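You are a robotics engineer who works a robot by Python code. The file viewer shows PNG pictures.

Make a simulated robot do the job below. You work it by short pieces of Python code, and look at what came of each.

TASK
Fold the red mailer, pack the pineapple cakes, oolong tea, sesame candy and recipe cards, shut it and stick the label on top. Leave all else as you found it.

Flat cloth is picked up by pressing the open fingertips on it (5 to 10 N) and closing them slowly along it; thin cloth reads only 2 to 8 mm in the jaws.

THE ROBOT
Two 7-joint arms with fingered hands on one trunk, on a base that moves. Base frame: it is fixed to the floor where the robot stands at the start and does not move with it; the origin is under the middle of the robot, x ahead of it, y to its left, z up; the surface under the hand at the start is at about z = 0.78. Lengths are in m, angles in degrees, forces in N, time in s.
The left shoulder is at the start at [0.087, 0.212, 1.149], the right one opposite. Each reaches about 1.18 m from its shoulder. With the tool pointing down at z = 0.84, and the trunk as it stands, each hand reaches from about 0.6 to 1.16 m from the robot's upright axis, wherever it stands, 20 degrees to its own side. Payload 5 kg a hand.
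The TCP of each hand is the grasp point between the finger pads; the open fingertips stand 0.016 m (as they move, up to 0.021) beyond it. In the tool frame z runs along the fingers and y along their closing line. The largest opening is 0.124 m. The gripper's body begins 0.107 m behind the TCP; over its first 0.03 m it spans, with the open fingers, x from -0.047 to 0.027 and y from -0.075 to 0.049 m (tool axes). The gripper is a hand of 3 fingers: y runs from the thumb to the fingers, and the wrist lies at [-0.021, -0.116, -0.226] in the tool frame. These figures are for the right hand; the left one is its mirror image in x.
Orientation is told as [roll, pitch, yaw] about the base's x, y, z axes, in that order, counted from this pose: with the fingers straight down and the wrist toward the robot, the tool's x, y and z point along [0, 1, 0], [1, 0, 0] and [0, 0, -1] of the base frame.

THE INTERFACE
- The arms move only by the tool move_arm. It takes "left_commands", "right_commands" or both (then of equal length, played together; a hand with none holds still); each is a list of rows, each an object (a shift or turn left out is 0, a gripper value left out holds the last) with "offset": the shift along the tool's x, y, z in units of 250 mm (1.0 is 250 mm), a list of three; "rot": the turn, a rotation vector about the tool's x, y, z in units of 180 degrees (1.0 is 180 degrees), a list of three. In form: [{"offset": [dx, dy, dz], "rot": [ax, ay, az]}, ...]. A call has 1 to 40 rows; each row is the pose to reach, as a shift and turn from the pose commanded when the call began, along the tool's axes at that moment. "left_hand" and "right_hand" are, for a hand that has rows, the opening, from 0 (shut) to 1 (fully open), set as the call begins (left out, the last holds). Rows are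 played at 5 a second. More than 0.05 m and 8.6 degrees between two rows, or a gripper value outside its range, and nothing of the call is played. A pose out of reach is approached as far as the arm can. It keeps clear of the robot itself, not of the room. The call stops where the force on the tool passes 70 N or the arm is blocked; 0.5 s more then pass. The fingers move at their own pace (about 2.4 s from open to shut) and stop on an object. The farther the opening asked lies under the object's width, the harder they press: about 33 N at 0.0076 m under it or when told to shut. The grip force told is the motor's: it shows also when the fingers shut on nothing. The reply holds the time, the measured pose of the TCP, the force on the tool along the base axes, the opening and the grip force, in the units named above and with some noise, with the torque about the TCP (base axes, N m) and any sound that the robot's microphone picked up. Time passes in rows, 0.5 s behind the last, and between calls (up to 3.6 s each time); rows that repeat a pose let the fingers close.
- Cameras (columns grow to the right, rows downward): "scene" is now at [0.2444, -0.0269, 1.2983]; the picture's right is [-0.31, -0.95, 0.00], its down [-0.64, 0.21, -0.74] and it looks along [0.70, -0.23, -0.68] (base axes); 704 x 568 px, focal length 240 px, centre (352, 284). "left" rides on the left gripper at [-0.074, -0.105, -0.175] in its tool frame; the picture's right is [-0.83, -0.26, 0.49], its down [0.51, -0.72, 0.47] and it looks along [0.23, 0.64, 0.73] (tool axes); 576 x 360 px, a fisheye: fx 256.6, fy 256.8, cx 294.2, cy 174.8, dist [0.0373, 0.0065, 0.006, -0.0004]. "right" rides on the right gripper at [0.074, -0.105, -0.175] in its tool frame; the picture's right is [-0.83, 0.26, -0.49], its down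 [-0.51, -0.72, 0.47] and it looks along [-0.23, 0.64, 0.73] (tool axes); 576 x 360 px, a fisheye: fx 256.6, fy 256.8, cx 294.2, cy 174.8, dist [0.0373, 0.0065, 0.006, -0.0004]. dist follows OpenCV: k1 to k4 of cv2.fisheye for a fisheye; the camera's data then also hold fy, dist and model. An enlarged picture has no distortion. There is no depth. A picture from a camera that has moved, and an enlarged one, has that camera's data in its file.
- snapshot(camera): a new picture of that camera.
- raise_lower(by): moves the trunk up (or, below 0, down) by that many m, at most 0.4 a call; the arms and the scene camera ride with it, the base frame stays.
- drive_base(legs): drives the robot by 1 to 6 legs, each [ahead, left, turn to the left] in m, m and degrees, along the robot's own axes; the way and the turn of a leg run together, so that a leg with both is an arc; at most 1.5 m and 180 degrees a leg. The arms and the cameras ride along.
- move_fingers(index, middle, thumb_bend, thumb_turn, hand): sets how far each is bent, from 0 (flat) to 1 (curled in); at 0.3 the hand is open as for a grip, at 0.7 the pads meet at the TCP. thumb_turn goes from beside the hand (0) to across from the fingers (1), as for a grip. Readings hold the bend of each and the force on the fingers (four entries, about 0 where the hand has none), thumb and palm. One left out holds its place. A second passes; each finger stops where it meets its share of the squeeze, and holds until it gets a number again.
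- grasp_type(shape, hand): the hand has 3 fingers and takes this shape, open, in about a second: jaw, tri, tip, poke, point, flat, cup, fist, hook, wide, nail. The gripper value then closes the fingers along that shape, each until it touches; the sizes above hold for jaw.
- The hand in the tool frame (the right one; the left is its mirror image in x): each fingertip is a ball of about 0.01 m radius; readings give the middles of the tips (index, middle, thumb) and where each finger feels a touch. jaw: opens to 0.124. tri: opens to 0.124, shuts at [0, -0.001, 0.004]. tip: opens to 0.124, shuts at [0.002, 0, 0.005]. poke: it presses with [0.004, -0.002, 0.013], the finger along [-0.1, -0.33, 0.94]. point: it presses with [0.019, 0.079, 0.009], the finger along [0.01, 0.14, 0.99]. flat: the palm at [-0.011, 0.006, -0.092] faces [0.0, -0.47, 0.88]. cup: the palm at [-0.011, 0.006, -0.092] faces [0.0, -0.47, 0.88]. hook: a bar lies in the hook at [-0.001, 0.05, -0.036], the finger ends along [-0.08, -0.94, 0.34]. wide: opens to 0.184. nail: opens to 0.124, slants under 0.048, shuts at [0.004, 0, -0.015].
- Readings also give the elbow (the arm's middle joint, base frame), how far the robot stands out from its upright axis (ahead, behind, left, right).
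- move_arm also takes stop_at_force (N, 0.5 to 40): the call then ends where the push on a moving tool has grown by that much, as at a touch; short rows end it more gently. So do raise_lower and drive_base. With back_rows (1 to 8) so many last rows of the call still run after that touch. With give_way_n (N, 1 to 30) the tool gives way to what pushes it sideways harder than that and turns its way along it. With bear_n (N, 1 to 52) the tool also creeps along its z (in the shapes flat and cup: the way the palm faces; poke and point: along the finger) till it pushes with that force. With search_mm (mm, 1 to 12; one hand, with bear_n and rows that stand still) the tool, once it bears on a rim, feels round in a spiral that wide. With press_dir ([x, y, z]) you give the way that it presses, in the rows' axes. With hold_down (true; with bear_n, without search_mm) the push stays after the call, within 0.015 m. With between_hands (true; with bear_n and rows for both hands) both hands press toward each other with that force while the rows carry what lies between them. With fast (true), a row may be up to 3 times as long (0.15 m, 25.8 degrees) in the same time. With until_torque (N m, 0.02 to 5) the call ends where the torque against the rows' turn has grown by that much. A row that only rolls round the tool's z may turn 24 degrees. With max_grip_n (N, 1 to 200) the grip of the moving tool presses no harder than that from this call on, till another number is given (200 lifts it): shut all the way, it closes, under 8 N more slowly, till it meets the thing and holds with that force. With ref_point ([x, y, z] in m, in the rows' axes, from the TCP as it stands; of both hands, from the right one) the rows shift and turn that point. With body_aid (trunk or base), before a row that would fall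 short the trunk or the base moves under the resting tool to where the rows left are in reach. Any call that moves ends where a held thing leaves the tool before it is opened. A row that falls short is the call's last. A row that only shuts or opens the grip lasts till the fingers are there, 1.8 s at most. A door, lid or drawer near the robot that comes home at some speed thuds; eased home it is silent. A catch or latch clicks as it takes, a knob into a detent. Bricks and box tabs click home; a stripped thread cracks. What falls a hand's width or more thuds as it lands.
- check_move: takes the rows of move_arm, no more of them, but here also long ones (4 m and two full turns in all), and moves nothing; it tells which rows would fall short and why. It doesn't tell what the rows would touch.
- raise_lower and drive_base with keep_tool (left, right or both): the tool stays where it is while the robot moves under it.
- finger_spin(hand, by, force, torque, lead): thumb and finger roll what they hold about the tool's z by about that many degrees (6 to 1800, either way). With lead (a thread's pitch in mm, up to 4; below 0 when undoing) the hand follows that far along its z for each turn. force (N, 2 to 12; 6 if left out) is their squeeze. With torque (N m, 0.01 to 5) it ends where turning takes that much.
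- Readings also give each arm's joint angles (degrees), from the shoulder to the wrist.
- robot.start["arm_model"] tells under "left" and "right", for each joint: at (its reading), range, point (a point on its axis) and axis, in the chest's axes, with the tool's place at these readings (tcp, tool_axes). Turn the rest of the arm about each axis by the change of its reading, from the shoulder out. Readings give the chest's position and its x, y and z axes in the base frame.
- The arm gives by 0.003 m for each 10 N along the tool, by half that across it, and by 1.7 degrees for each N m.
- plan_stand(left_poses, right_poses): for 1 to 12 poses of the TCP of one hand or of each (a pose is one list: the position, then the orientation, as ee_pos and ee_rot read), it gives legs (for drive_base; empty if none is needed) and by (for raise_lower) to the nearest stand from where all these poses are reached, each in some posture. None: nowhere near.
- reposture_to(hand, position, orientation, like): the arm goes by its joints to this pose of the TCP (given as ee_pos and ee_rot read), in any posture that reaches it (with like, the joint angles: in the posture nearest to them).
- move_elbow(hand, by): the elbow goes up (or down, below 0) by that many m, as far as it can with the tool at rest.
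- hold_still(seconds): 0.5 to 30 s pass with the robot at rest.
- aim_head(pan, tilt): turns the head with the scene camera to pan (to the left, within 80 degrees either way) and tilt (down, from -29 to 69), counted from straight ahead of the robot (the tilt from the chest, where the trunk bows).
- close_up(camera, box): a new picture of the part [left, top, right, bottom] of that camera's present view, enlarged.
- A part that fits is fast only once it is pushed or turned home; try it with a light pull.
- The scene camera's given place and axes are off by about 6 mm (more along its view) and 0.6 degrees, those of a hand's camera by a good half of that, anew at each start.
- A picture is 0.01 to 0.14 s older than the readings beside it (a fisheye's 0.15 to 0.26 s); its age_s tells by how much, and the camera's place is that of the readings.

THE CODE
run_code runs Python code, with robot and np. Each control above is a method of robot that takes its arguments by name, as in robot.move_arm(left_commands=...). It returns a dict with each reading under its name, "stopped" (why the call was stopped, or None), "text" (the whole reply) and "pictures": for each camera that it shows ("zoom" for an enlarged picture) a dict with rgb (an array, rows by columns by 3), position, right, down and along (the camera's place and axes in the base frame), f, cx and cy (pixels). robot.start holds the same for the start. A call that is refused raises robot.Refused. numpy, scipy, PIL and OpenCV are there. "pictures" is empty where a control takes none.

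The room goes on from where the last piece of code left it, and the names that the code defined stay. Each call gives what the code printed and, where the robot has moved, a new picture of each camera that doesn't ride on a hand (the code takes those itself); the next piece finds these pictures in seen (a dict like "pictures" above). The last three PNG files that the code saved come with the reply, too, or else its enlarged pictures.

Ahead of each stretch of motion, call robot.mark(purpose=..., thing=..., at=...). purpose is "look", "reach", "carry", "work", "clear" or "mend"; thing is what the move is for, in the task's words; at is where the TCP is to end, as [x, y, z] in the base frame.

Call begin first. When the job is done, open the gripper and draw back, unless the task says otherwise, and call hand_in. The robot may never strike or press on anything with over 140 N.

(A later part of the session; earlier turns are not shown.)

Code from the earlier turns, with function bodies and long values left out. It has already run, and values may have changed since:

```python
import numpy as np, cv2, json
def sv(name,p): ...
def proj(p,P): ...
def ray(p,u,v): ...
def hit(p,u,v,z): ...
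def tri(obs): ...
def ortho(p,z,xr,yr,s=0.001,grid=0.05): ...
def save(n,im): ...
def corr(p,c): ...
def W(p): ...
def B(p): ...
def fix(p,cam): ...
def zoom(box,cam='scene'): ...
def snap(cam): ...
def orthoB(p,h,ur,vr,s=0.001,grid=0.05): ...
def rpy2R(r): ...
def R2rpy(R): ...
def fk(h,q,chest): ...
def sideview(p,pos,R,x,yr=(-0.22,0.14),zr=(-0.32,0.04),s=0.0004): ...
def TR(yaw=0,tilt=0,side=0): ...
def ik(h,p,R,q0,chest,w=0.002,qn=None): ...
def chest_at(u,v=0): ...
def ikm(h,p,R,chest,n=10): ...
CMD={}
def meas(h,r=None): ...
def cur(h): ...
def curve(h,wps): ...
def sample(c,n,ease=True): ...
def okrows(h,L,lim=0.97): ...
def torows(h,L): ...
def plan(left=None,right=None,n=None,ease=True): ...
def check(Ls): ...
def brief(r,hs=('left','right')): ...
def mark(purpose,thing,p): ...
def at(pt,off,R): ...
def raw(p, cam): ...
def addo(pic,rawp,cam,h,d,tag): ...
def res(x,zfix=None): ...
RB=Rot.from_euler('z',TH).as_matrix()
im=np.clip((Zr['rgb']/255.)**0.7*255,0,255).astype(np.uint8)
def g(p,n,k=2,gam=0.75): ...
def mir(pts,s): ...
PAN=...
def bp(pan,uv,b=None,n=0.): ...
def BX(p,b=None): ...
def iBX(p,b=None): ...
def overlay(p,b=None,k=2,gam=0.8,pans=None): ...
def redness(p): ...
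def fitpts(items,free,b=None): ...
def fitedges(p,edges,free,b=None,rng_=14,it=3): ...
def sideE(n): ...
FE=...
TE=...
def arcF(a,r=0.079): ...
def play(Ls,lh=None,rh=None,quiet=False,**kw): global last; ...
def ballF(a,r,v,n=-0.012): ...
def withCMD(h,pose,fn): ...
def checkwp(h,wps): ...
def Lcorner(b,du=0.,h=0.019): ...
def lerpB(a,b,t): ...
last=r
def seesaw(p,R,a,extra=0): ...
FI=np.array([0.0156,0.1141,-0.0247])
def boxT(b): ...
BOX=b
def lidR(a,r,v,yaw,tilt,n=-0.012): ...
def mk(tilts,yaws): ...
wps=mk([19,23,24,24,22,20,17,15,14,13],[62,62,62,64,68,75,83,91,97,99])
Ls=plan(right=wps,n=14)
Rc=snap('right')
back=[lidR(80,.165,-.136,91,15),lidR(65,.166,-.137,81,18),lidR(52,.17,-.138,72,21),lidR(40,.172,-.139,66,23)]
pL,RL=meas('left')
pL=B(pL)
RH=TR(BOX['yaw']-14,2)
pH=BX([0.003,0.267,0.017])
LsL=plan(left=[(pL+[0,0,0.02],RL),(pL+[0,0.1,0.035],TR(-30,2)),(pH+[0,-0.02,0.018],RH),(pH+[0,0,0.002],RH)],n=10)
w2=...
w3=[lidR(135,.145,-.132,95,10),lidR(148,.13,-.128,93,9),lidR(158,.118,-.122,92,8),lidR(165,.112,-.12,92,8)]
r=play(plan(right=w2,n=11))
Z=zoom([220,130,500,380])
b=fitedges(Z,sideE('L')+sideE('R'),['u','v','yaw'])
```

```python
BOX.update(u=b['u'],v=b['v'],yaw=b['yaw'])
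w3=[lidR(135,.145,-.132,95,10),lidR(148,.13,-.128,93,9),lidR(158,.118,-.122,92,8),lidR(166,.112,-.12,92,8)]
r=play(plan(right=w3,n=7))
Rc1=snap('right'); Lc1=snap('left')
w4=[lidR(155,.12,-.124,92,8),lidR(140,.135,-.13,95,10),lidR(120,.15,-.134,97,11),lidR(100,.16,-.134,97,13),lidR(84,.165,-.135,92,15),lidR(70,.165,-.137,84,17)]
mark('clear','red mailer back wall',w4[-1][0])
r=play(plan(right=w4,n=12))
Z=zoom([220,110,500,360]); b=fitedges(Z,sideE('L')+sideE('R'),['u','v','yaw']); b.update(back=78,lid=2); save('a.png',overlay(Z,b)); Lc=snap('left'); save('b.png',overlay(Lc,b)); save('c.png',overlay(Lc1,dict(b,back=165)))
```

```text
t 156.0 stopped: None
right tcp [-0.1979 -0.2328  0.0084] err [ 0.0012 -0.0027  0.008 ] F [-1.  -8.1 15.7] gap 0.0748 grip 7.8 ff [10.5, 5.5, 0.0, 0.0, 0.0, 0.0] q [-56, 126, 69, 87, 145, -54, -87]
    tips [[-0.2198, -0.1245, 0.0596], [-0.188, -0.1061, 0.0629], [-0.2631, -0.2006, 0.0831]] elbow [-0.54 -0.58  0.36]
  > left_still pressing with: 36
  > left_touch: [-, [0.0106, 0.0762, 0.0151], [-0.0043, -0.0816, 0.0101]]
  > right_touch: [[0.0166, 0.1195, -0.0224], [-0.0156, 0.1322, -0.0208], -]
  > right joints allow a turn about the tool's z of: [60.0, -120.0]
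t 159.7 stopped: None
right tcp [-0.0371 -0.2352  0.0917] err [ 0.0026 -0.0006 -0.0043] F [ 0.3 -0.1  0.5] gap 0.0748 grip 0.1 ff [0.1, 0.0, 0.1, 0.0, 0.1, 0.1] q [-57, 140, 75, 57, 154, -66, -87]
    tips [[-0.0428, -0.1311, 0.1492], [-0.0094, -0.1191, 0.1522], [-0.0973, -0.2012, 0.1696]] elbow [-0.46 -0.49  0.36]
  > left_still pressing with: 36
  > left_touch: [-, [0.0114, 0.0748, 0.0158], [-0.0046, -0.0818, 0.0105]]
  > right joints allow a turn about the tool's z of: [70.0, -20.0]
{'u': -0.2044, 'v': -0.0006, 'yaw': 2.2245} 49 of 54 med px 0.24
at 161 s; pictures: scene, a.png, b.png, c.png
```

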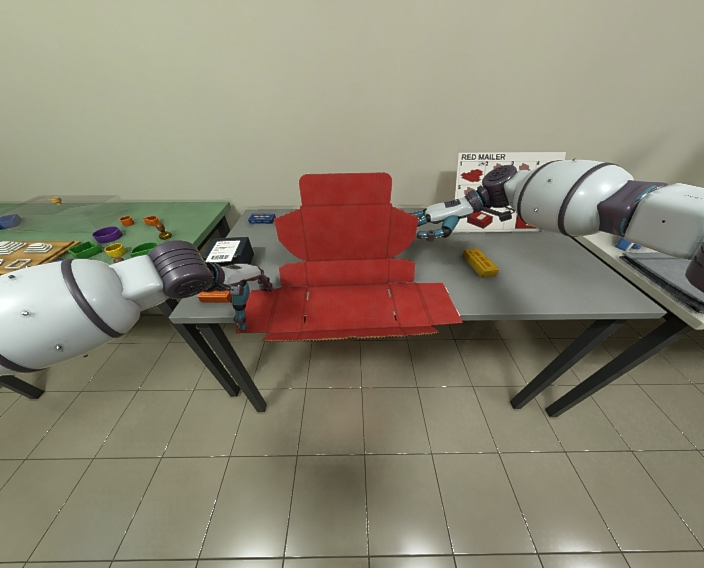

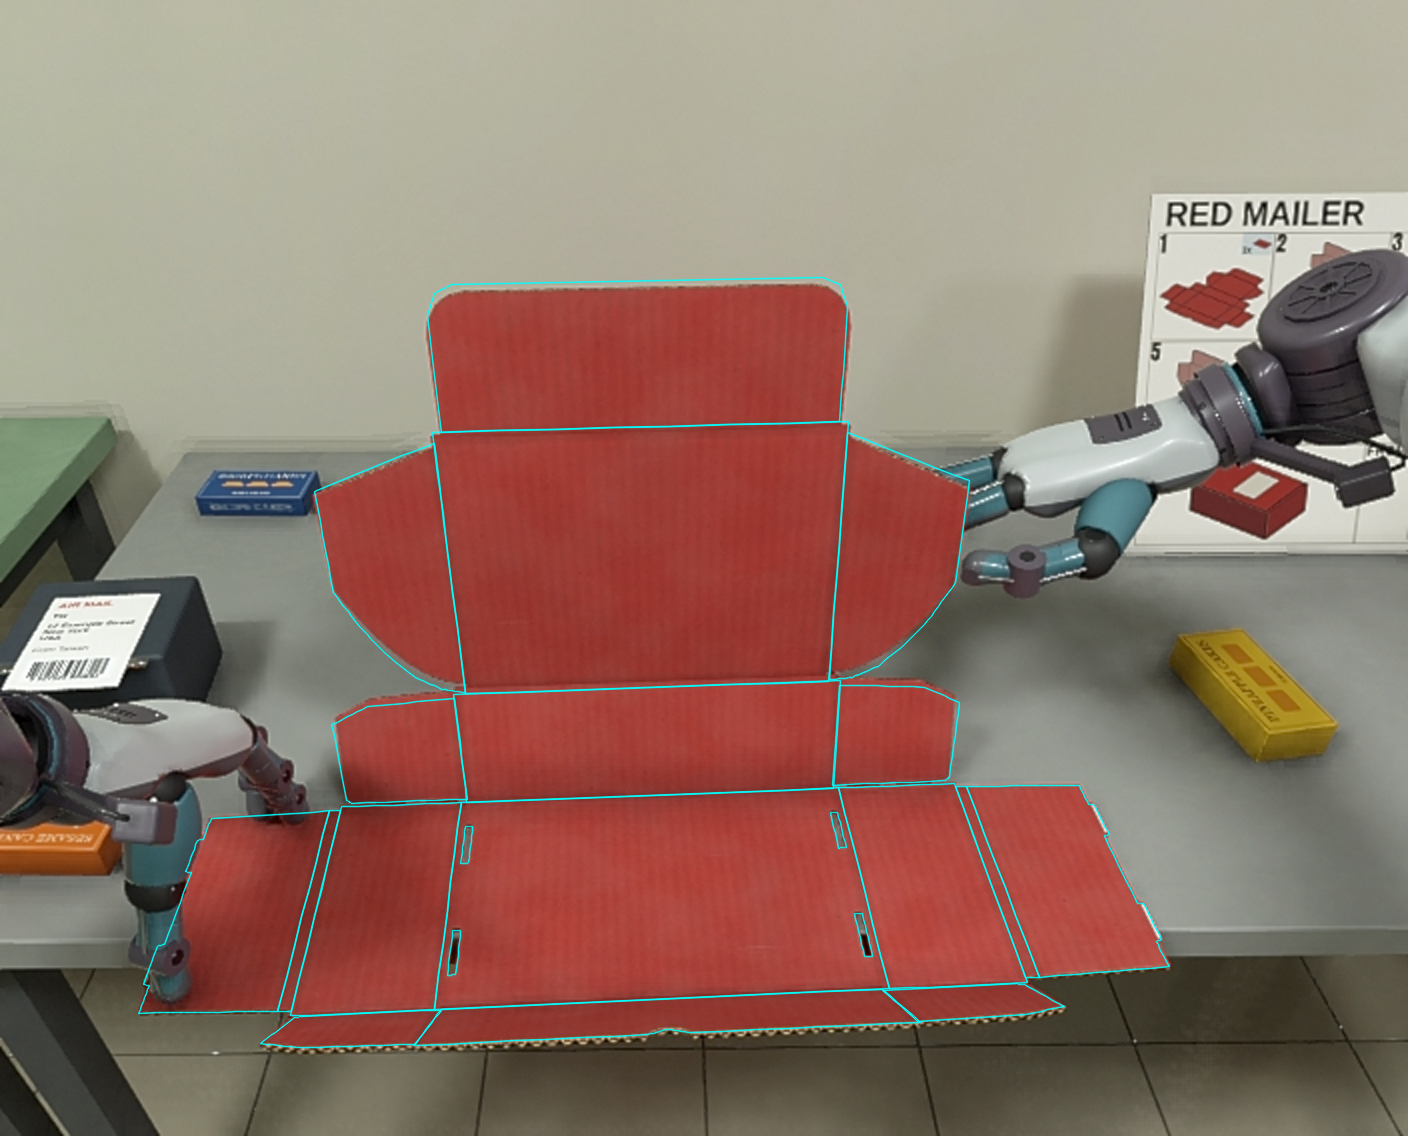

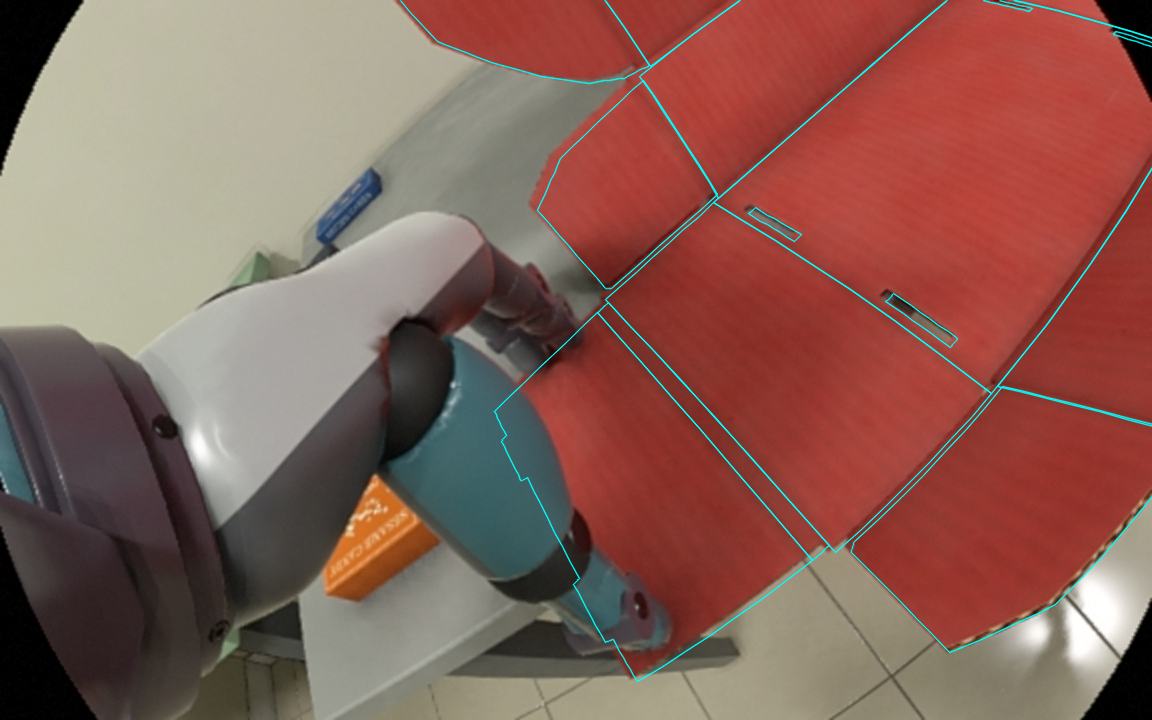

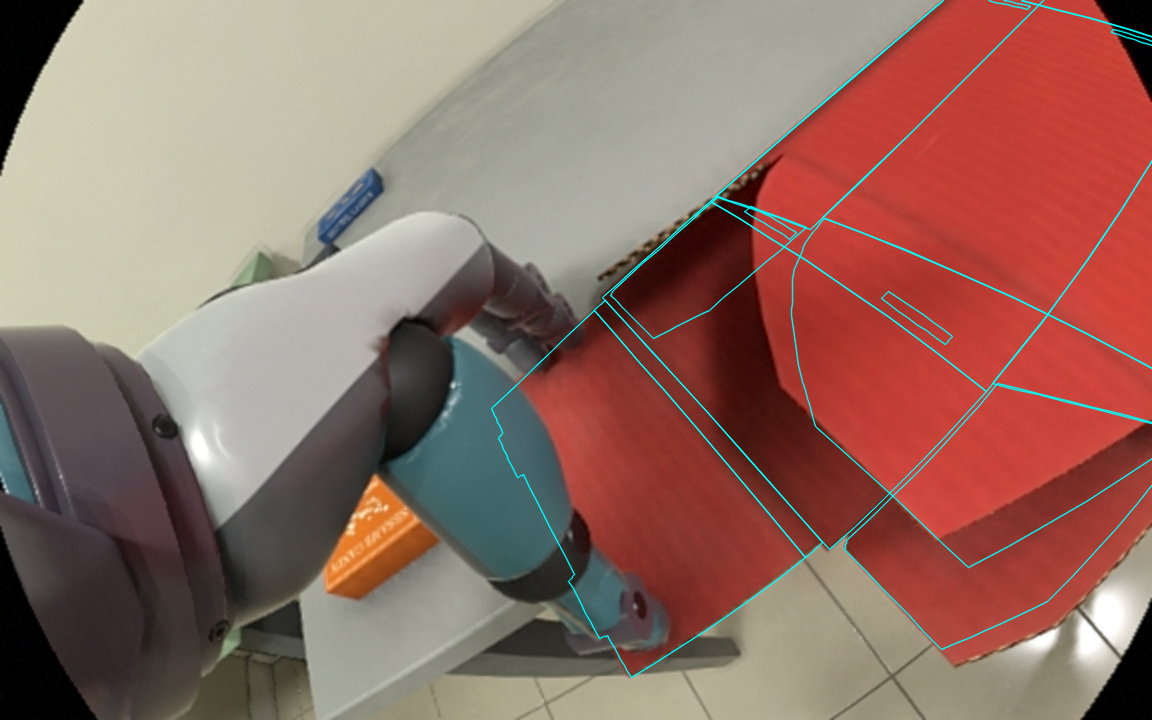

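```python
BOX.update(u=b['u'],v=b['v'],yaw=b['yaw'])
EB=lambda n,s:[('eb'+n,(.093,.21*s),(.151,.21*s)),('eb'+n,(.151,.21*s),(.1633,.1846*s)),('eb'+n,(.1633,.1846*s),(.166,.145*s))]
WE=lambda n,s:[('w'+n,(.243,.193*s),(.306,.193*s)),('w'+n,(.306,.193*s),(.332,.120*s)),('w'+n,(.20,.167*s),(.22,.181*s))]
TK=[('tuck',(.415,.1),(.415,-.1))]+TE[:2]
b=fitedges(Z,EB('L',1)+EB('R',-1)+WE('L',1)+TK,['back','lid'],dict(BOX,back=68.,lid=14.)); fitedges(Lc,EB('L',1)+WE('L',1),['back','lid'],b)
b=fitedges(Z,FE[:2],['front'],b)
fitpts([(Lc1,'ebL',(.151,.21),(600/2,278/2)),(Lc1,'wL',(.306,.193),(940/2,538/2)),(Lc1,'wL',(.243,.193),(780/2,385/2)),(Lc1,'lid',(.170,.12),(783/2,155/2))],['back','lid'],dict(b,back=135.,lid=35.))
BOX=b; save('a.png',overlay(Z,b)); Rc=snap('right'); save('b.png',overlay(Rc,b))
```

```text
{'back': 68.0169, 'lid': 17.64} 108 of 108 med px 0.25
{'back': 67.6267, 'lid': 14.8856} 40 of 54 med px 2.01
{'front': 41.1586} 17 of 18 med px 0.0
{'back': 140.007, 'lid': 43.8808} res mm [8.3 3.4 1.4 3.2]
at 163 s; pictures: a.png, b.png
```

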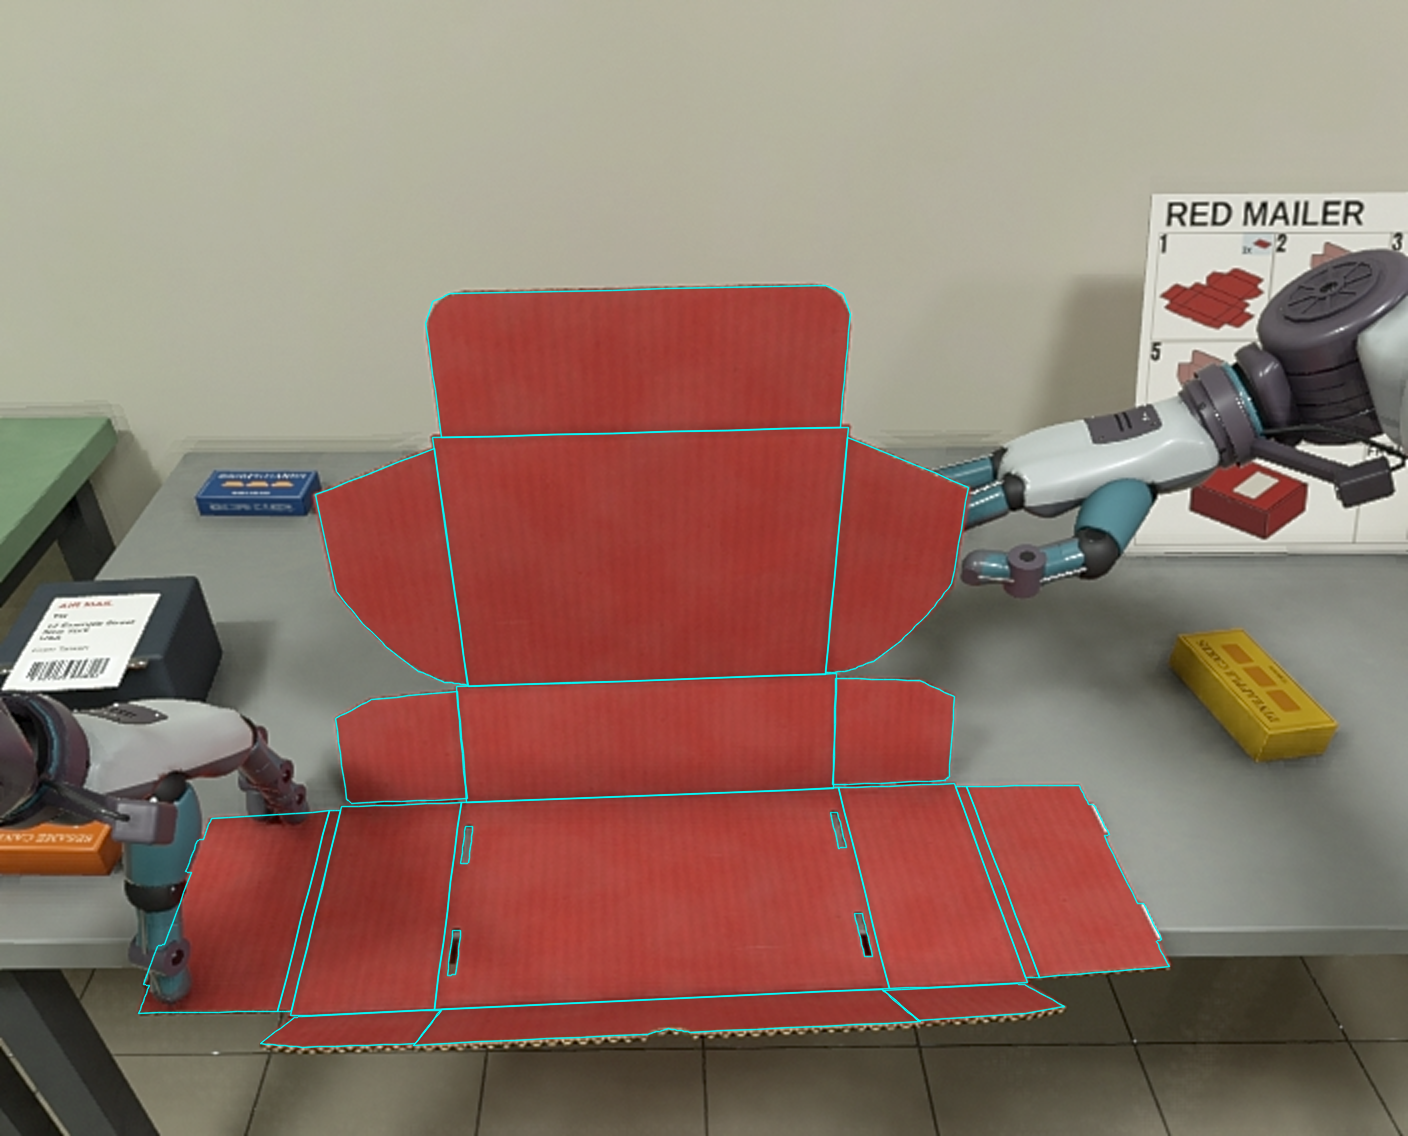

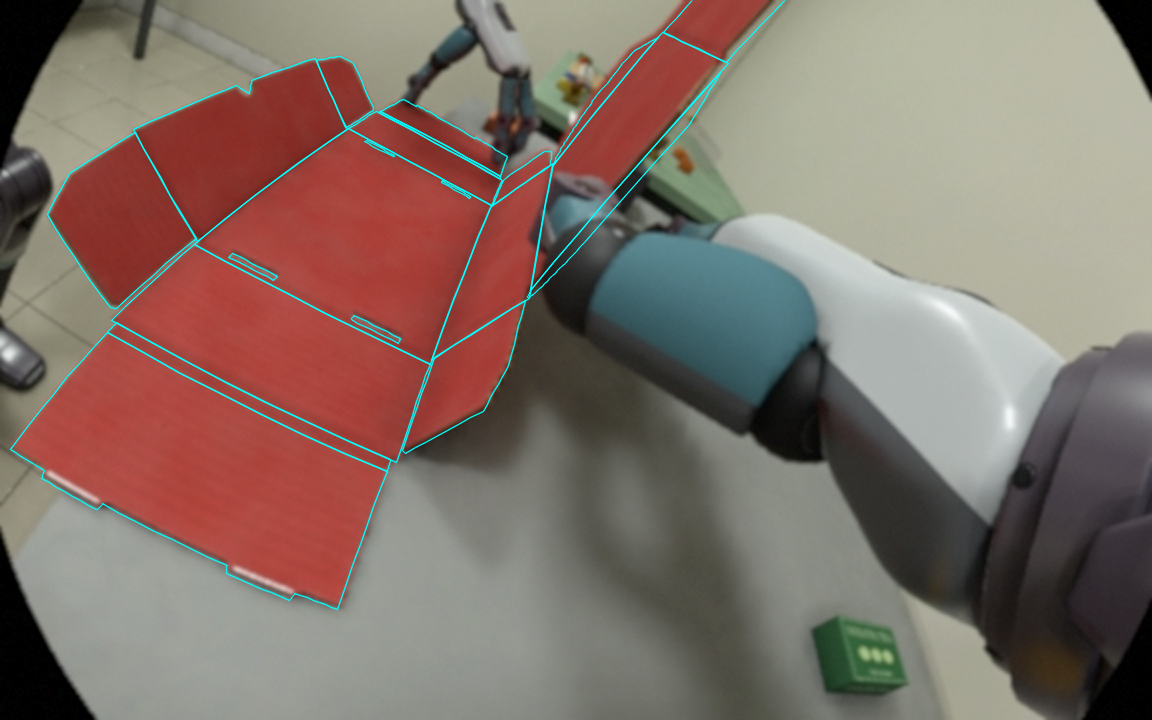

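```python
BOX['wR']=5.
def frontR(a,v,yaw,tilt,r=0.066,n=-0.0125):
    R=TR(yaw,tilt); return at(bp('front',(-0.0875-r,v),dict(BOX,front=a),n),FI,R),R
def earR(pan,phi,yaw,tilt,a=0.064,bb=0.04,n=-0.012,wall=None,side=0):
    R=TR(yaw,tilt,side); s=1 if pan[1]=='b' else -1; b=dict(BOX); b[pan]=phi
    if wall is not None: b['back' if s>0 else 'front']=wall
    return at(bp(pan,(s*(0.0875+bb),-(0.1275+a)),b,n),FI,R),R
pR,RR=cur('right')
out=[(pR+[0.01,-0.09,0.0],RR),(pR+[-0.2,-0.12,0.0],TR(70,20))]
for yaw,tilt in [(60,28),(50,28),(45,33),(60,20)]:
    w=out+[frontR(41,-0.11,yaw,tilt,0.075,-0.04),frontR(41,-0.1,yaw,tilt),frontR(70,-0.1,yaw,tilt-5),frontR(100,-0.1,yaw,tilt-12),frontR(134,-0.1,yaw,10)]
    print(yaw,tilt,checkwp('right',w)[:230])
print(checkwp('right',[earR('ebR',p,y,t) for p,y,t in [(0,95,15),(45,95,15),(90,90,12),(130,80,10)]])[:230])
```

```text
60 28 right hand would fall short: row 3, 4 (row 3: joint 1, 5 at its end (1 is at the shoulder); short by 0.023 m and 2.0 degrees; another posture of the arm reaches the last pose; with body_aid the robot looks for a place from which t
50 28 right hand would fall short: row 3 (row 3: joint 1, 5 at its end (1 is at the shoulder); short by 0.044 m and 4.0 degrees; another posture of the arm reaches the last pose; with body_aid the robot looks for a place from which the 
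45 33 right hand would fall short: row 3, 4 (row 3: joint 1, 5 at its end (1 is at the shoulder); short by 0.098 m and 10.0 degrees; another posture of the arm reaches the last pose; with body_aid the robot looks for a place from which 
60 20 every row is in reach
every row is in reach
at 166 s; pictures: scene
```

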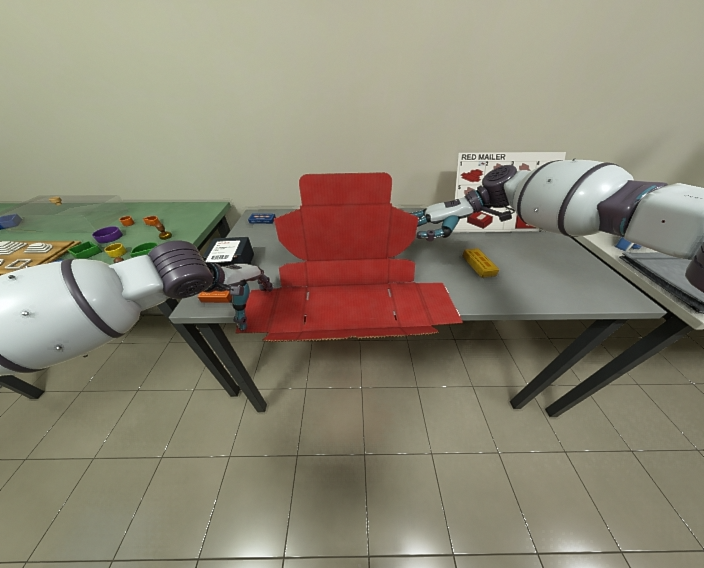

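```python
from matplotlib.path import Path as MPath
def chain(base,tip,Ls,sign,ratio):
    base=np.array(base,float); tip=np.array(tip,float); d=tip-base; D=np.linalg.norm(d); e1=d/D
    e2=np.cross([1,0,0],e1); e2/=np.linalg.norm(e2)
    def pts(f):
        an=np.array([0,f,f+f*ratio]); return np.vstack([[0,0],np.cumsum(np.array(Ls)[:,None]*np.stack([np.cos(an),np.sin(an)],1),0)])
    fs=np.linspace(0,2.0,200); f=fs[np.argmin([abs(np.linalg.norm(pts(f)[-1])-D) for f in fs])]; Q=pts(f)
    a=-np.arctan2(Q[-1,1],Q[-1,0]); Q=Q@np.array([[np.cos(a),np.sin(a)],[-np.sin(a),np.cos(a)]])*(D/np.linalg.norm(Q[-1]))
    return base+Q[:,:1]*e1+sign*Q[:,1:]*e2
def handballs(h,tips):
    m=np.array([1 if h=='right' else -1,1,1]); t=np.array(tips)*m; out=[]
    def cap(name,a,b,r0,r1=None,n=None):
        a,b=np.array(a,float),np.array(b,float); r1=r1 or r0; n=n or max(2,int(np.linalg.norm(b-a)/0.007)+1)
        for s in np.linspace(0,1,n): out.append((name,(a+(b-a)*s)*m,r0+(r1-r0)*s))
    for nm,base,tp,Ls in (('index',(0.017,0.042,-0.094),t[0],(.054,.029,.021)),('middle',(-0.014,0.05,-0.096),t[1],(.057,.032,.021))):
        J=chain(base,tp,Ls,1,0.9); cap(nm,J[0],J[1],.0125); cap(nm,J[1],J[2],.012,.011); cap(nm+'tip',J[2],J[3],.0105)
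    J=chain((0.008,-0.032,-0.116),t[2],(.064,.04,.021),-1,1.0); cap('thumb',J[0],J[1],.019,.016); cap('thumb',J[1],J[2],.013,.012); cap('thumbtip',J[2],J[3],.011)
    for x in (0.012,-0.018): cap('palm',(x,0.03,-0.101),(x*0.8-0.006,-0.06,-0.15),.018,.024,8)
    cap('flange',(-0.021,-0.072,-0.168),(-0.021,-0.09,-0.19),.04,n=2); cap('wrist',(-0.021,-0.116,-0.226),(-0.021,-0.116,-0.226),.068,n=1); cap('camera',(0.078,-0.114,-0.186),(0.0,-0.085,-0.18),.022,.01,6)
    return [o[0] for o in out],np.array([o[1] for o in out]),np.array([o[2] for o in out])
def balls(h,pose,tips=None):
    n,P,r=handballs(h,tips if tips is not None else last[h+'_fingertips']); p,R=pose; return n,p+P@(RB.T@R).T,r
def pandist(P,pan,T):
    R,t=T[pan]; Q=(P-t)@R; poly=np.array(PAN[pan][3]); ins=MPath(poly).contains_points(Q[:,:2]); A=poly; Bq=np.roll(poly,-1,0); d=Bq-A
    s=np.clip(((Q[:,None,:2]-A)*d).sum(-1)/(d*d).sum(-1),0,1); e=np.linalg.norm(Q[:,None,:2]-A-s[...,None]*d,axis=-1).min(1)
    return np.hypot(np.where(ins,0,e),Q[:,2]+0.0008)-0.0008
OBST={'cakes':((-0.03,-0.448),(0.066,0.036),0.03),'candy':((-0.155,0.40),(0.03,0.048),0.028),'disp':((0.02,0.42),(0.07,0.075),0.085),'tea':((0.265,-0.25),(0.043,0.027),0.035)}
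def boxdist(P,lo,hi): return np.linalg.norm(np.maximum(0,np.maximum(np.array(lo)-P,P-np.array(hi))),axis=1)
def clear(h,pose,b=None,tips=None,other=None,thr=0.012,skip=()):
    n,P,r=balls(h,pose,tips); T=boxT(b or BOX); D={k:pandist(P,k,T)-r for k in PAN if k not in skip}
    D['table']=boxdist(P,(-0.2435,-1.1,-0.03),(0.43,0.5,0))-r
    for k,(c,s,hh) in OBST.items(): D[k]=boxdist(P,(c[0]-s[0],c[1]-s[1],0),(c[0]+s[0],c[1]+s[1],hh))-r
    if other is not None: D['otherhand']=(np.linalg.norm(P[:,None]-other[1],axis=-1)-other[2]).min(1)-r
    out=[]
    for k,d in D.items():
        seen_=set()
        for i in np.argsort(d):
            if d[i]>thr: break
            if n[i] not in seen_: seen_.add(n[i]); out.append('%s-%s %d'%(n[i],k,round(d[i]*1000)))
    return ', '.join(out)
def drawballs(im,p,bl,k=2):
    for X,r in zip(bl[1],bl[2]):
        X=W(X); c=proj(p,X); d=X-p['position']; e=np.cross(d,[0,0,1.]); e/=np.linalg.norm(e); rr=np.linalg.norm(proj(p,X+e*r)-c)
        cv2.circle(im,tuple(np.round((c+.5)*k-.5).astype(int).tolist()),int(rr*k),(255,255,0),1,cv2.LINE_AA)
    return im
def mB(h): p,R=meas(h); return B(p),R
Z=zoom([170,150,560,360]); im=overlay(Z); drawballs(im,Z,balls('right',mB('right'))); drawballs(im,Z,balls('left',mB('left'))); save('a.png',im)
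im=overlay(Rc); drawballs(im,Rc,balls('left',mB('left'))); save('b.png',im)
```

```text
Traceback (most recent call last):
  File "code61", line 2, in <module>
    from matplotlib.path import Path as MPath
ModuleNotFoundError: No module named 'matplotlib'
at 166 s; pictures: none, as the robot has not moved
```

```python
def inpoly(poly,Q):
    A=poly; C=np.roll(poly,-1,0); x=Q[:,:1]; y=Q[:,1:2]
    cond=(A[:,1]>y)!=(C[:,1]>y); xi=A[:,0]+(y-A[:,1])*(C[:,0]-A[:,0])/np.where(C[:,1]==A[:,1],1e-12,C[:,1]-A[:,1])
    return (cond&(x<xi)).sum(1)%2==1
def chain(base,tip,Ls,sign,ratio):
    base=np.array(base,float); tip=np.array(tip,float); d=tip-base; D=np.linalg.norm(d); e1=d/D
    e2=np.cross([1,0,0],e1); e2/=np.linalg.norm(e2)
    def pts(f):
        an=np.array([0,f,f+f*ratio]); return np.vstack([[0,0],np.cumsum(np.array(Ls)[:,None]*np.stack([np.cos(an),np.sin(an)],1),0)])
    fs=np.linspace(0,1.75,60); f=fs[np.argmin([abs(np.linalg.norm(pts(f)[-1])-D) for f in fs])]; Q=pts(f)
    a=-np.arctan2(Q[-1,1],Q[-1,0]); Q=Q@np.array([[np.cos(a),np.sin(a)],[-np.sin(a),np.cos(a)]])*(D/np.linalg.norm(Q[-1]))
    return base+Q[:,:1]*e1+sign*Q[:,1:]*e2
_HB={}
def handballs(h,tips):
    key=(h,tuple(np.round(np.ravel(tips),4)))
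    if key in _HB: return _HB[key]
    m=np.array([1 if h=='right' else -1,1,1]); t=np.array(tips)*m; out=[]
    def cap(name,a,b,r0,r1=None,n=None):
        a,b=np.array(a,float),np.array(b,float); r1=r1 or r0; n=n or max(2,int(np.linalg.norm(b-a)/0.007)+1)
        for s in np.linspace(0,1,n): out.append((name,(a+(b-a)*s)*m,r0+(r1-r0)*s))
    for nm,base,tp,Ls in (('index',(0.017,0.042,-0.094),t[0],(.054,.029,.021)),('middle',(-0.014,0.05,-0.096),t[1],(.057,.032,.021))):
        J=chain(base,tp,Ls,1,0.9); cap(nm,J[0],J[1],.0125); cap(nm,J[1],J[2],.012,.011); cap(nm+'tip',J[2],J[3],.0105)
    J=chain((0.008,-0.032,-0.116),t[2],(.064,.04,.021),-1,1.0); cap('thumb',J[0],J[1],.019,.016); cap('thumb',J[1],J[2],.013,.012); cap('thumbtip',J[2],J[3],.011)
    for x in (0.012,-0.018): cap('palm',(x,0.03,-0.101),(x*0.8-0.006,-0.06,-0.15),.018,.024,8)
    cap('flange',(-0.021,-0.072,-0.168),(-0.021,-0.09,-0.19),.04,n=2); cap('wrist',(-0.021,-0.116,-0.226),(-0.021,-0.116,-0.226),.068,n=1); cap('camera',(0.078,-0.114,-0.186),(0.0,-0.085,-0.18),.022,.01,6)
    _HB[key]=[o[0] for o in out],np.array([o[1] for o in out]),np.array([o[2] for o in out]); return _HB[key]
def balls(h,pose,tips=None):
    n,P,r=handballs(h,tips if tips is not None else last[h+'_fingertips']); p,R=pose; return n,p+P@(RB.T@R).T,r
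def pandist(P,pan,T):
    R,t=T[pan]; Q=(P-t)@R; poly=np.array(PAN[pan][3]); ins=inpoly(poly,Q[:,:2]); A=poly; Bq=np.roll(poly,-1,0); d=Bq-A
    s=np.clip(((Q[:,None,:2]-A)*d).sum(-1)/(d*d).sum(-1),0,1); e=np.linalg.norm(Q[:,None,:2]-A-s[...,None]*d,axis=-1).min(1)
    return np.hypot(np.where(ins,0,e),Q[:,2]+0.0008)-0.0008
OBST={'cakes':((-0.03,-0.448),(0.066,0.036),0.03),'candy':((-0.155,0.40),(0.03,0.048),0.028),'disp':((0.02,0.42),(0.07,0.075),0.085),'tea':((0.265,-0.25),(0.043,0.027),0.035)}
def boxdist(P,lo,hi): return np.linalg.norm(np.maximum(0,np.maximum(np.array(lo)-P,P-np.array(hi))),axis=1)
def clear(h,pose,b=None,tips=None,other=None,thr=0.012,skip=()):
    n,P,r=balls(h,pose,tips); T=boxT(b or BOX); D={k:pandist(P,k,T)-r for k in PAN if k not in skip}
    D['table']=boxdist(P,(-0.2435,-1.1,-0.03),(0.43,0.5,0))-r
    for k,(c,s,hh) in OBST.items(): D[k]=boxdist(P,(c[0]-s[0],c[1]-s[1],0),(c[0]+s[0],c[1]+s[1],hh))-r
    if other is not None: D['otherhand']=(np.linalg.norm(P[:,None]-other[1],axis=-1)-other[2]).min(1)-r
    out=[]
    for k,d in D.items():
        if k in skip: continue
        seen_=set()
        for i in np.argsort(d):
            if d[i]>thr: break
            if n[i] not in seen_: seen_.add(n[i]); out.append('%s-%s %d'%(n[i],k,round(d[i]*1000)))
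    return ', '.join(out)
def drawballs(im,p,bl,k=2):
    for X,r in zip(bl[1],bl[2]):
        X=W(X); c=proj(p,X); d=X-p['position']; e=np.cross(d,[0,0,1.]); e/=np.linalg.norm(e); rr=np.linalg.norm(proj(p,X+e*r)-c)
        cv2.circle(im,tuple(np.round((c+.5)*k-.5).astype(int).tolist()),int(rr*k),(255,255,0),1,cv2.LINE_AA)
    return im
def mB(h): p,R=meas(h); return B(p),R
Z=zoom([400,150,540,260]); im=overlay(Z); drawballs(im,Z,balls('right',mB('right'))); save('a.png',im)
Zr=zoom([170,0,300,110],'right'); im=overlay(Zr); drawballs(im,Zr,balls('left',mB('left'))); save('b.png',im)
```

```text
at 169 s; pictures: a.png, b.png
```

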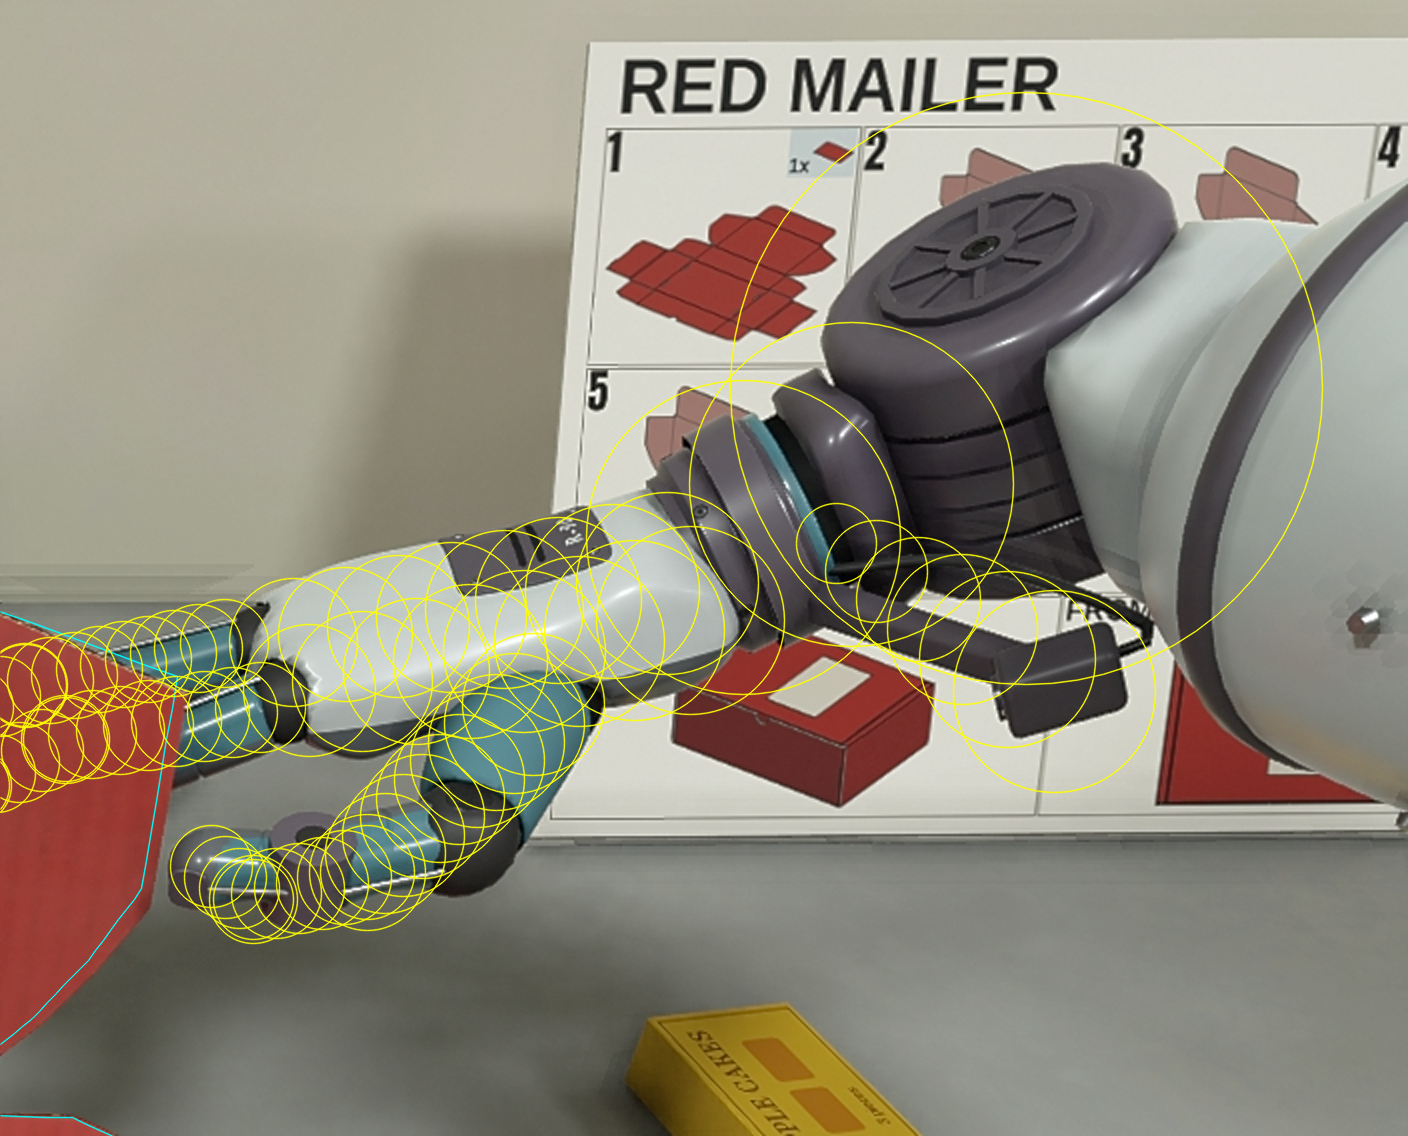

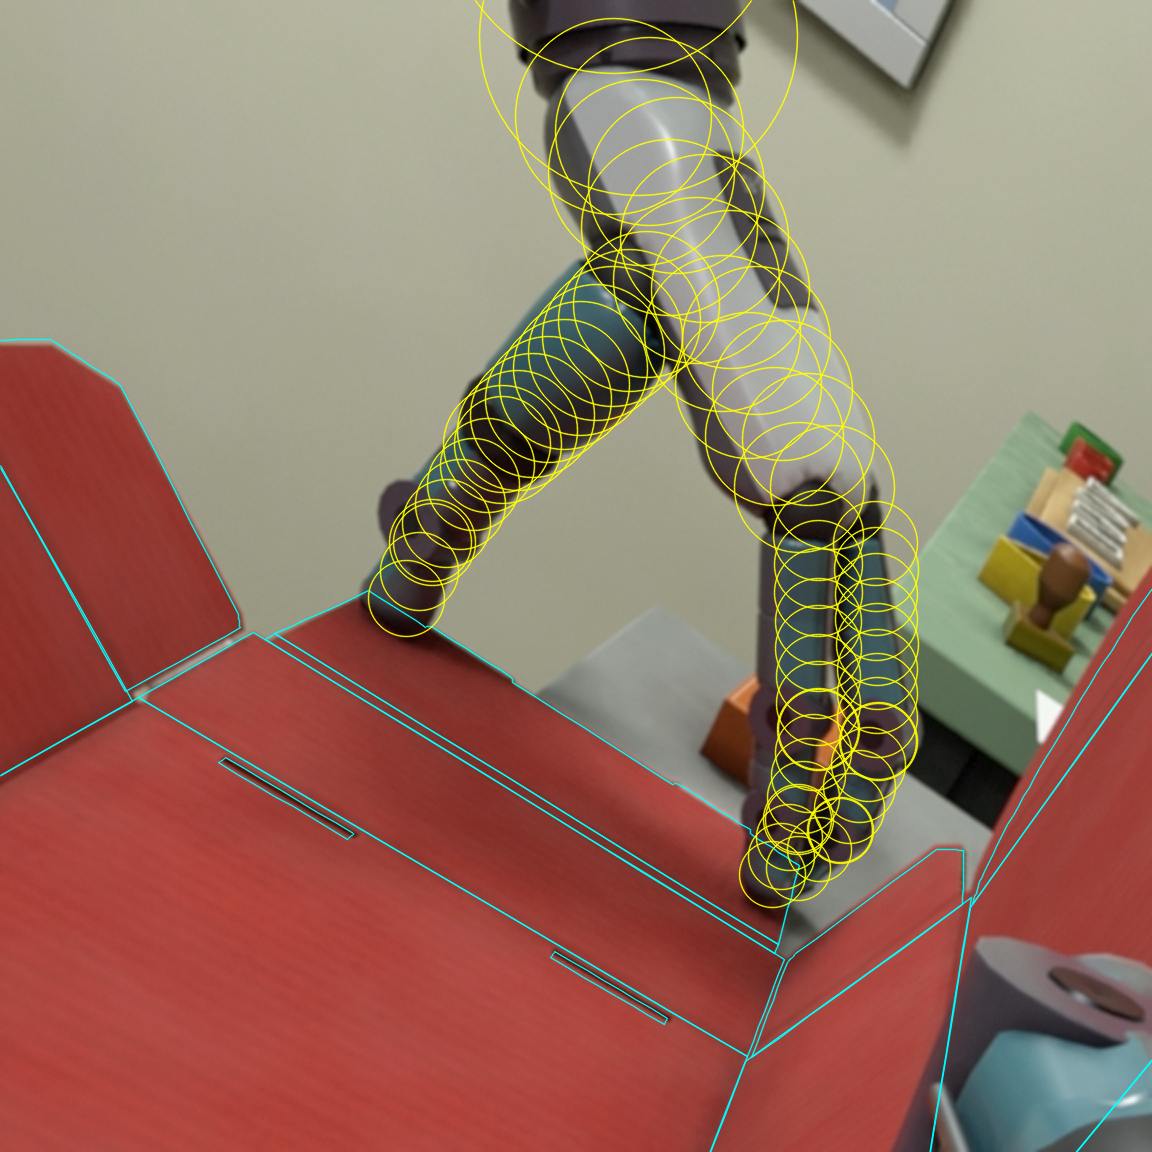

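```python
def jawtips(h,o):
    a=np.array([[0.0087,0.071,0.0033],[-0.0154,0.0724,0.0051],[0,-0.0715,0.0015]]); z=np.array([[0.008,0.01,0.005],[-0.016,0.01,0.005],[0,-0.011,0.004]])
    t=z+(a-z)*o; t[:,2]+=0.004*np.sin(np.pi*o); return t*[1 if h=='right' else -1,1,1]
b1=dict(BOX,front=134.); b2=dict(BOX,back=90.,front=90.,ebR=90,efR=90,outR=90.,spR=45.,inR=45.)
for o,yaw,u in [(1,-70,0.02),(1,-60,0.018),(0.75,-60,0.02),(0.75,-50,0.018),(0.6,-45,0.015),(0.6,-55,0.018)]:
    pose=(BX([u,0.055,0.019]),TR(BOX['yaw']+yaw,1)); tp=jawtips('left',o)
    print(o,yaw,u,'|',clear('left',pose,b1,tp,skip=('base','table','outL')),'|',clear('left',pose,b2,tp,skip=('base','table','outL')))
TPT=np.array([[0.0156,0.1141,-0.0247],[-0.0138,-0.004,-0.057],[0.0644,0.0512,-0.0648]])
print('back ear')
for phi,bb,yaw,tilt in [(0,.04,100,12),(25,.036,100,12),(50,.03,97,10),(75,.024,93,8),(100,.02,88,5),(130,.018,80,3)]:
    print(phi,clear('right',earR('ebR',phi,yaw,tilt,bb=bb),dict(BOX,ebR=phi),TPT))
print('front wall')
for a,yaw,tilt in [(41,50,20),(60,50,20),(90,52,14),(115,55,8),(134,58,4)]:
    print(a,clear('right',frontR(a,-0.06,yaw,tilt),dict(BOX,ebR=65,front=a),TPT))
print('front ear')
for phi,bb,yaw,tilt in [(0,.04,62,10),(25,.036,68,10),(50,.03,76,8),(75,.024,85,6),(100,.02,93,4),(130,.018,100,2)]:
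    print(phi,clear('right',earR('efR',phi,yaw,tilt,bb=bb,wall=67),dict(BOX,efR=phi,ebR=65,front=67),TPT))
```

```text
1 -70 0.02 |  | wrist-lid -2, flange-lid 1, palm-lid 10, wrist-tuck 2, wrist-wL -19, flange-wL -1
1 -60 0.018 | thumb-front 2, thumb-efL 12 | middle-back 5, middletip-back 6, palm-lid 9, middle-lid 10, wrist-lid 10, wrist-tuck 11, wrist-wL 1
0.75 -60 0.02 | thumb-front 7 | middle-back 8, middletip-back 10, palm-lid 7, middle-lid 8, wrist-lid 8, wrist-tuck 10, wrist-wL -1
0.75 -50 0.018 | thumb-front -2 | middle-back 1, middletip-back 5, middle-lid 4, palm-lid 7
0.6 -45 0.015 | thumb-front -4 | middle-back 5, middletip-back 10, middle-lid 5, palm-lid 9
0.6 -55 0.018 | thumb-front 4 | middle-back 9, middle-lid 7, palm-lid 8, wrist-wL 10
back ear
0 index-ebR -7, indextip-ebR -6
25 index-ebR -1, indextip-ebR 0
50 indextip-ebR 0, index-ebR 4
75 indextip-ebR 0, index-ebR 7
100 indextip-ebR 0, index-ebR 10
130 indextip-ebR 0, index-ebR 12
front wall
41 index-front -6, indextip-front -5
60 index-front 0, indextip-front 0
90 indextip-front 0, index-front 8
115 indextip-front 0
134 indextip-front 0
front ear
0 index-efR -2, indextip-efR -2
25 indextip-efR 0, index-efR 1
50 indextip-efR 0, index-efR 4
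75 indextip-efR 0, index-efR 7
100 indextip-efR 0, index-efR 9
130 indextip-efR 0, index-efR 11
at 169 s; pictures: none, as the robot has not moved
```

```python
def sweep(h,L,b=None,tips=None,thr=0.006,skip=(),other=None):
    for i,(p,R) in enumerate(L):
        c=clear(h,(B(p),R),b,tips,thr=thr,skip=skip,other=other)
        if c: print('  ',h,i,c)
mark('reach','red mailer rear right ear',earR('ebR',0,100,12,bb=.046,n=-0.026)[0])
r=robot.move_fingers(hand='right',middle=1.0); last=r; print(r['right_fingertips'])
pL,RL=mB('left'); pR,RR=cur('right')
pH=BX([0.018,0.055,0.0185]); RH=TR(BOX['yaw']-60,2)
pre=earR('ebR',0,100,12,bb=.046,n=-0.026)
Ls=plan(left=[(pL+[0,0,0.02],RL),(pL+[0.005,-0.09,0.035],TR(-35,2)),(pH+[0,0.015,0.02],RH),(pH+[0,0,0.002],RH)],right=[((pR+pre[0])/2+[0.012,-0.02,0],TR(92,14)),pre],n=10)
print(check(Ls).split('\n')[0]); sweep('left',Ls['left'],skip=('base','inL','table')); sweep('right',Ls['right'])
```

```text
[[0.0163, 0.1152, -0.0253], [-0.0155, 0.0646, 0.0133], [0.063, 0.0506, -0.0676]]
right hand would fall short: row 6, 7, 8, 9, 10 (row 6: joint 1, 2 at its end (1 is at the shoulder); short by 0.008 m and 1.0 degrees; another posture of the arm reaches the last pose; with body_aid the robot looks for a place from which the rows are in reach)
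   right 7 middletip-table 0
   right 8 middletip-table -10, middle-table 4
   right 9 middletip-table -10, middle-table -4
at 170 s; pictures: scene
```

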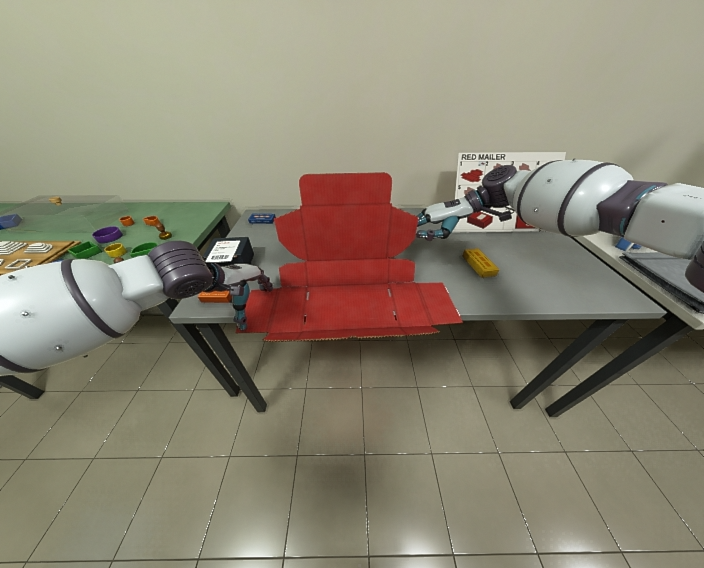

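```python
r=robot.snapshot(camera='right'); print({k:v for k,v in r.items() if k not in('pictures','text')})
for yaw in (92,86,80):
    pre=earR('ebR',0,yaw,12,bb=.046,n=-0.026)
    Ls=plan(right=[((pR+pre[0])/2+[0.012,-0.02,0],TR((84+yaw)/2,14)),pre],n=10); print(yaw,check(Ls)[:420])
Z=zoom([400,150,540,260]); g(Z,'a.png')
```

```text
{'stopped': None, 'taken': ''}
92 every row is in reach
right fingertips at the last pose, as now bent (base frame): [[0.717, -0.3, 0.817], [0.785, -0.426, 0.803], [0.693, -0.38, 0.85]]
86 every row is in reach
right fingertips at the last pose, as now bent (base frame): [[0.717, -0.299, 0.817], [0.771, -0.433, 0.804], [0.684, -0.377, 0.85]]
80 every row is in reach
right fingertips at the last pose, as now bent (base frame): [[0.717, -0.299, 0.817], [0.757, -0.438, 0.807], [0.677, -0.373, 0.85]]
at 173 s; pictures: scene, a.png
```

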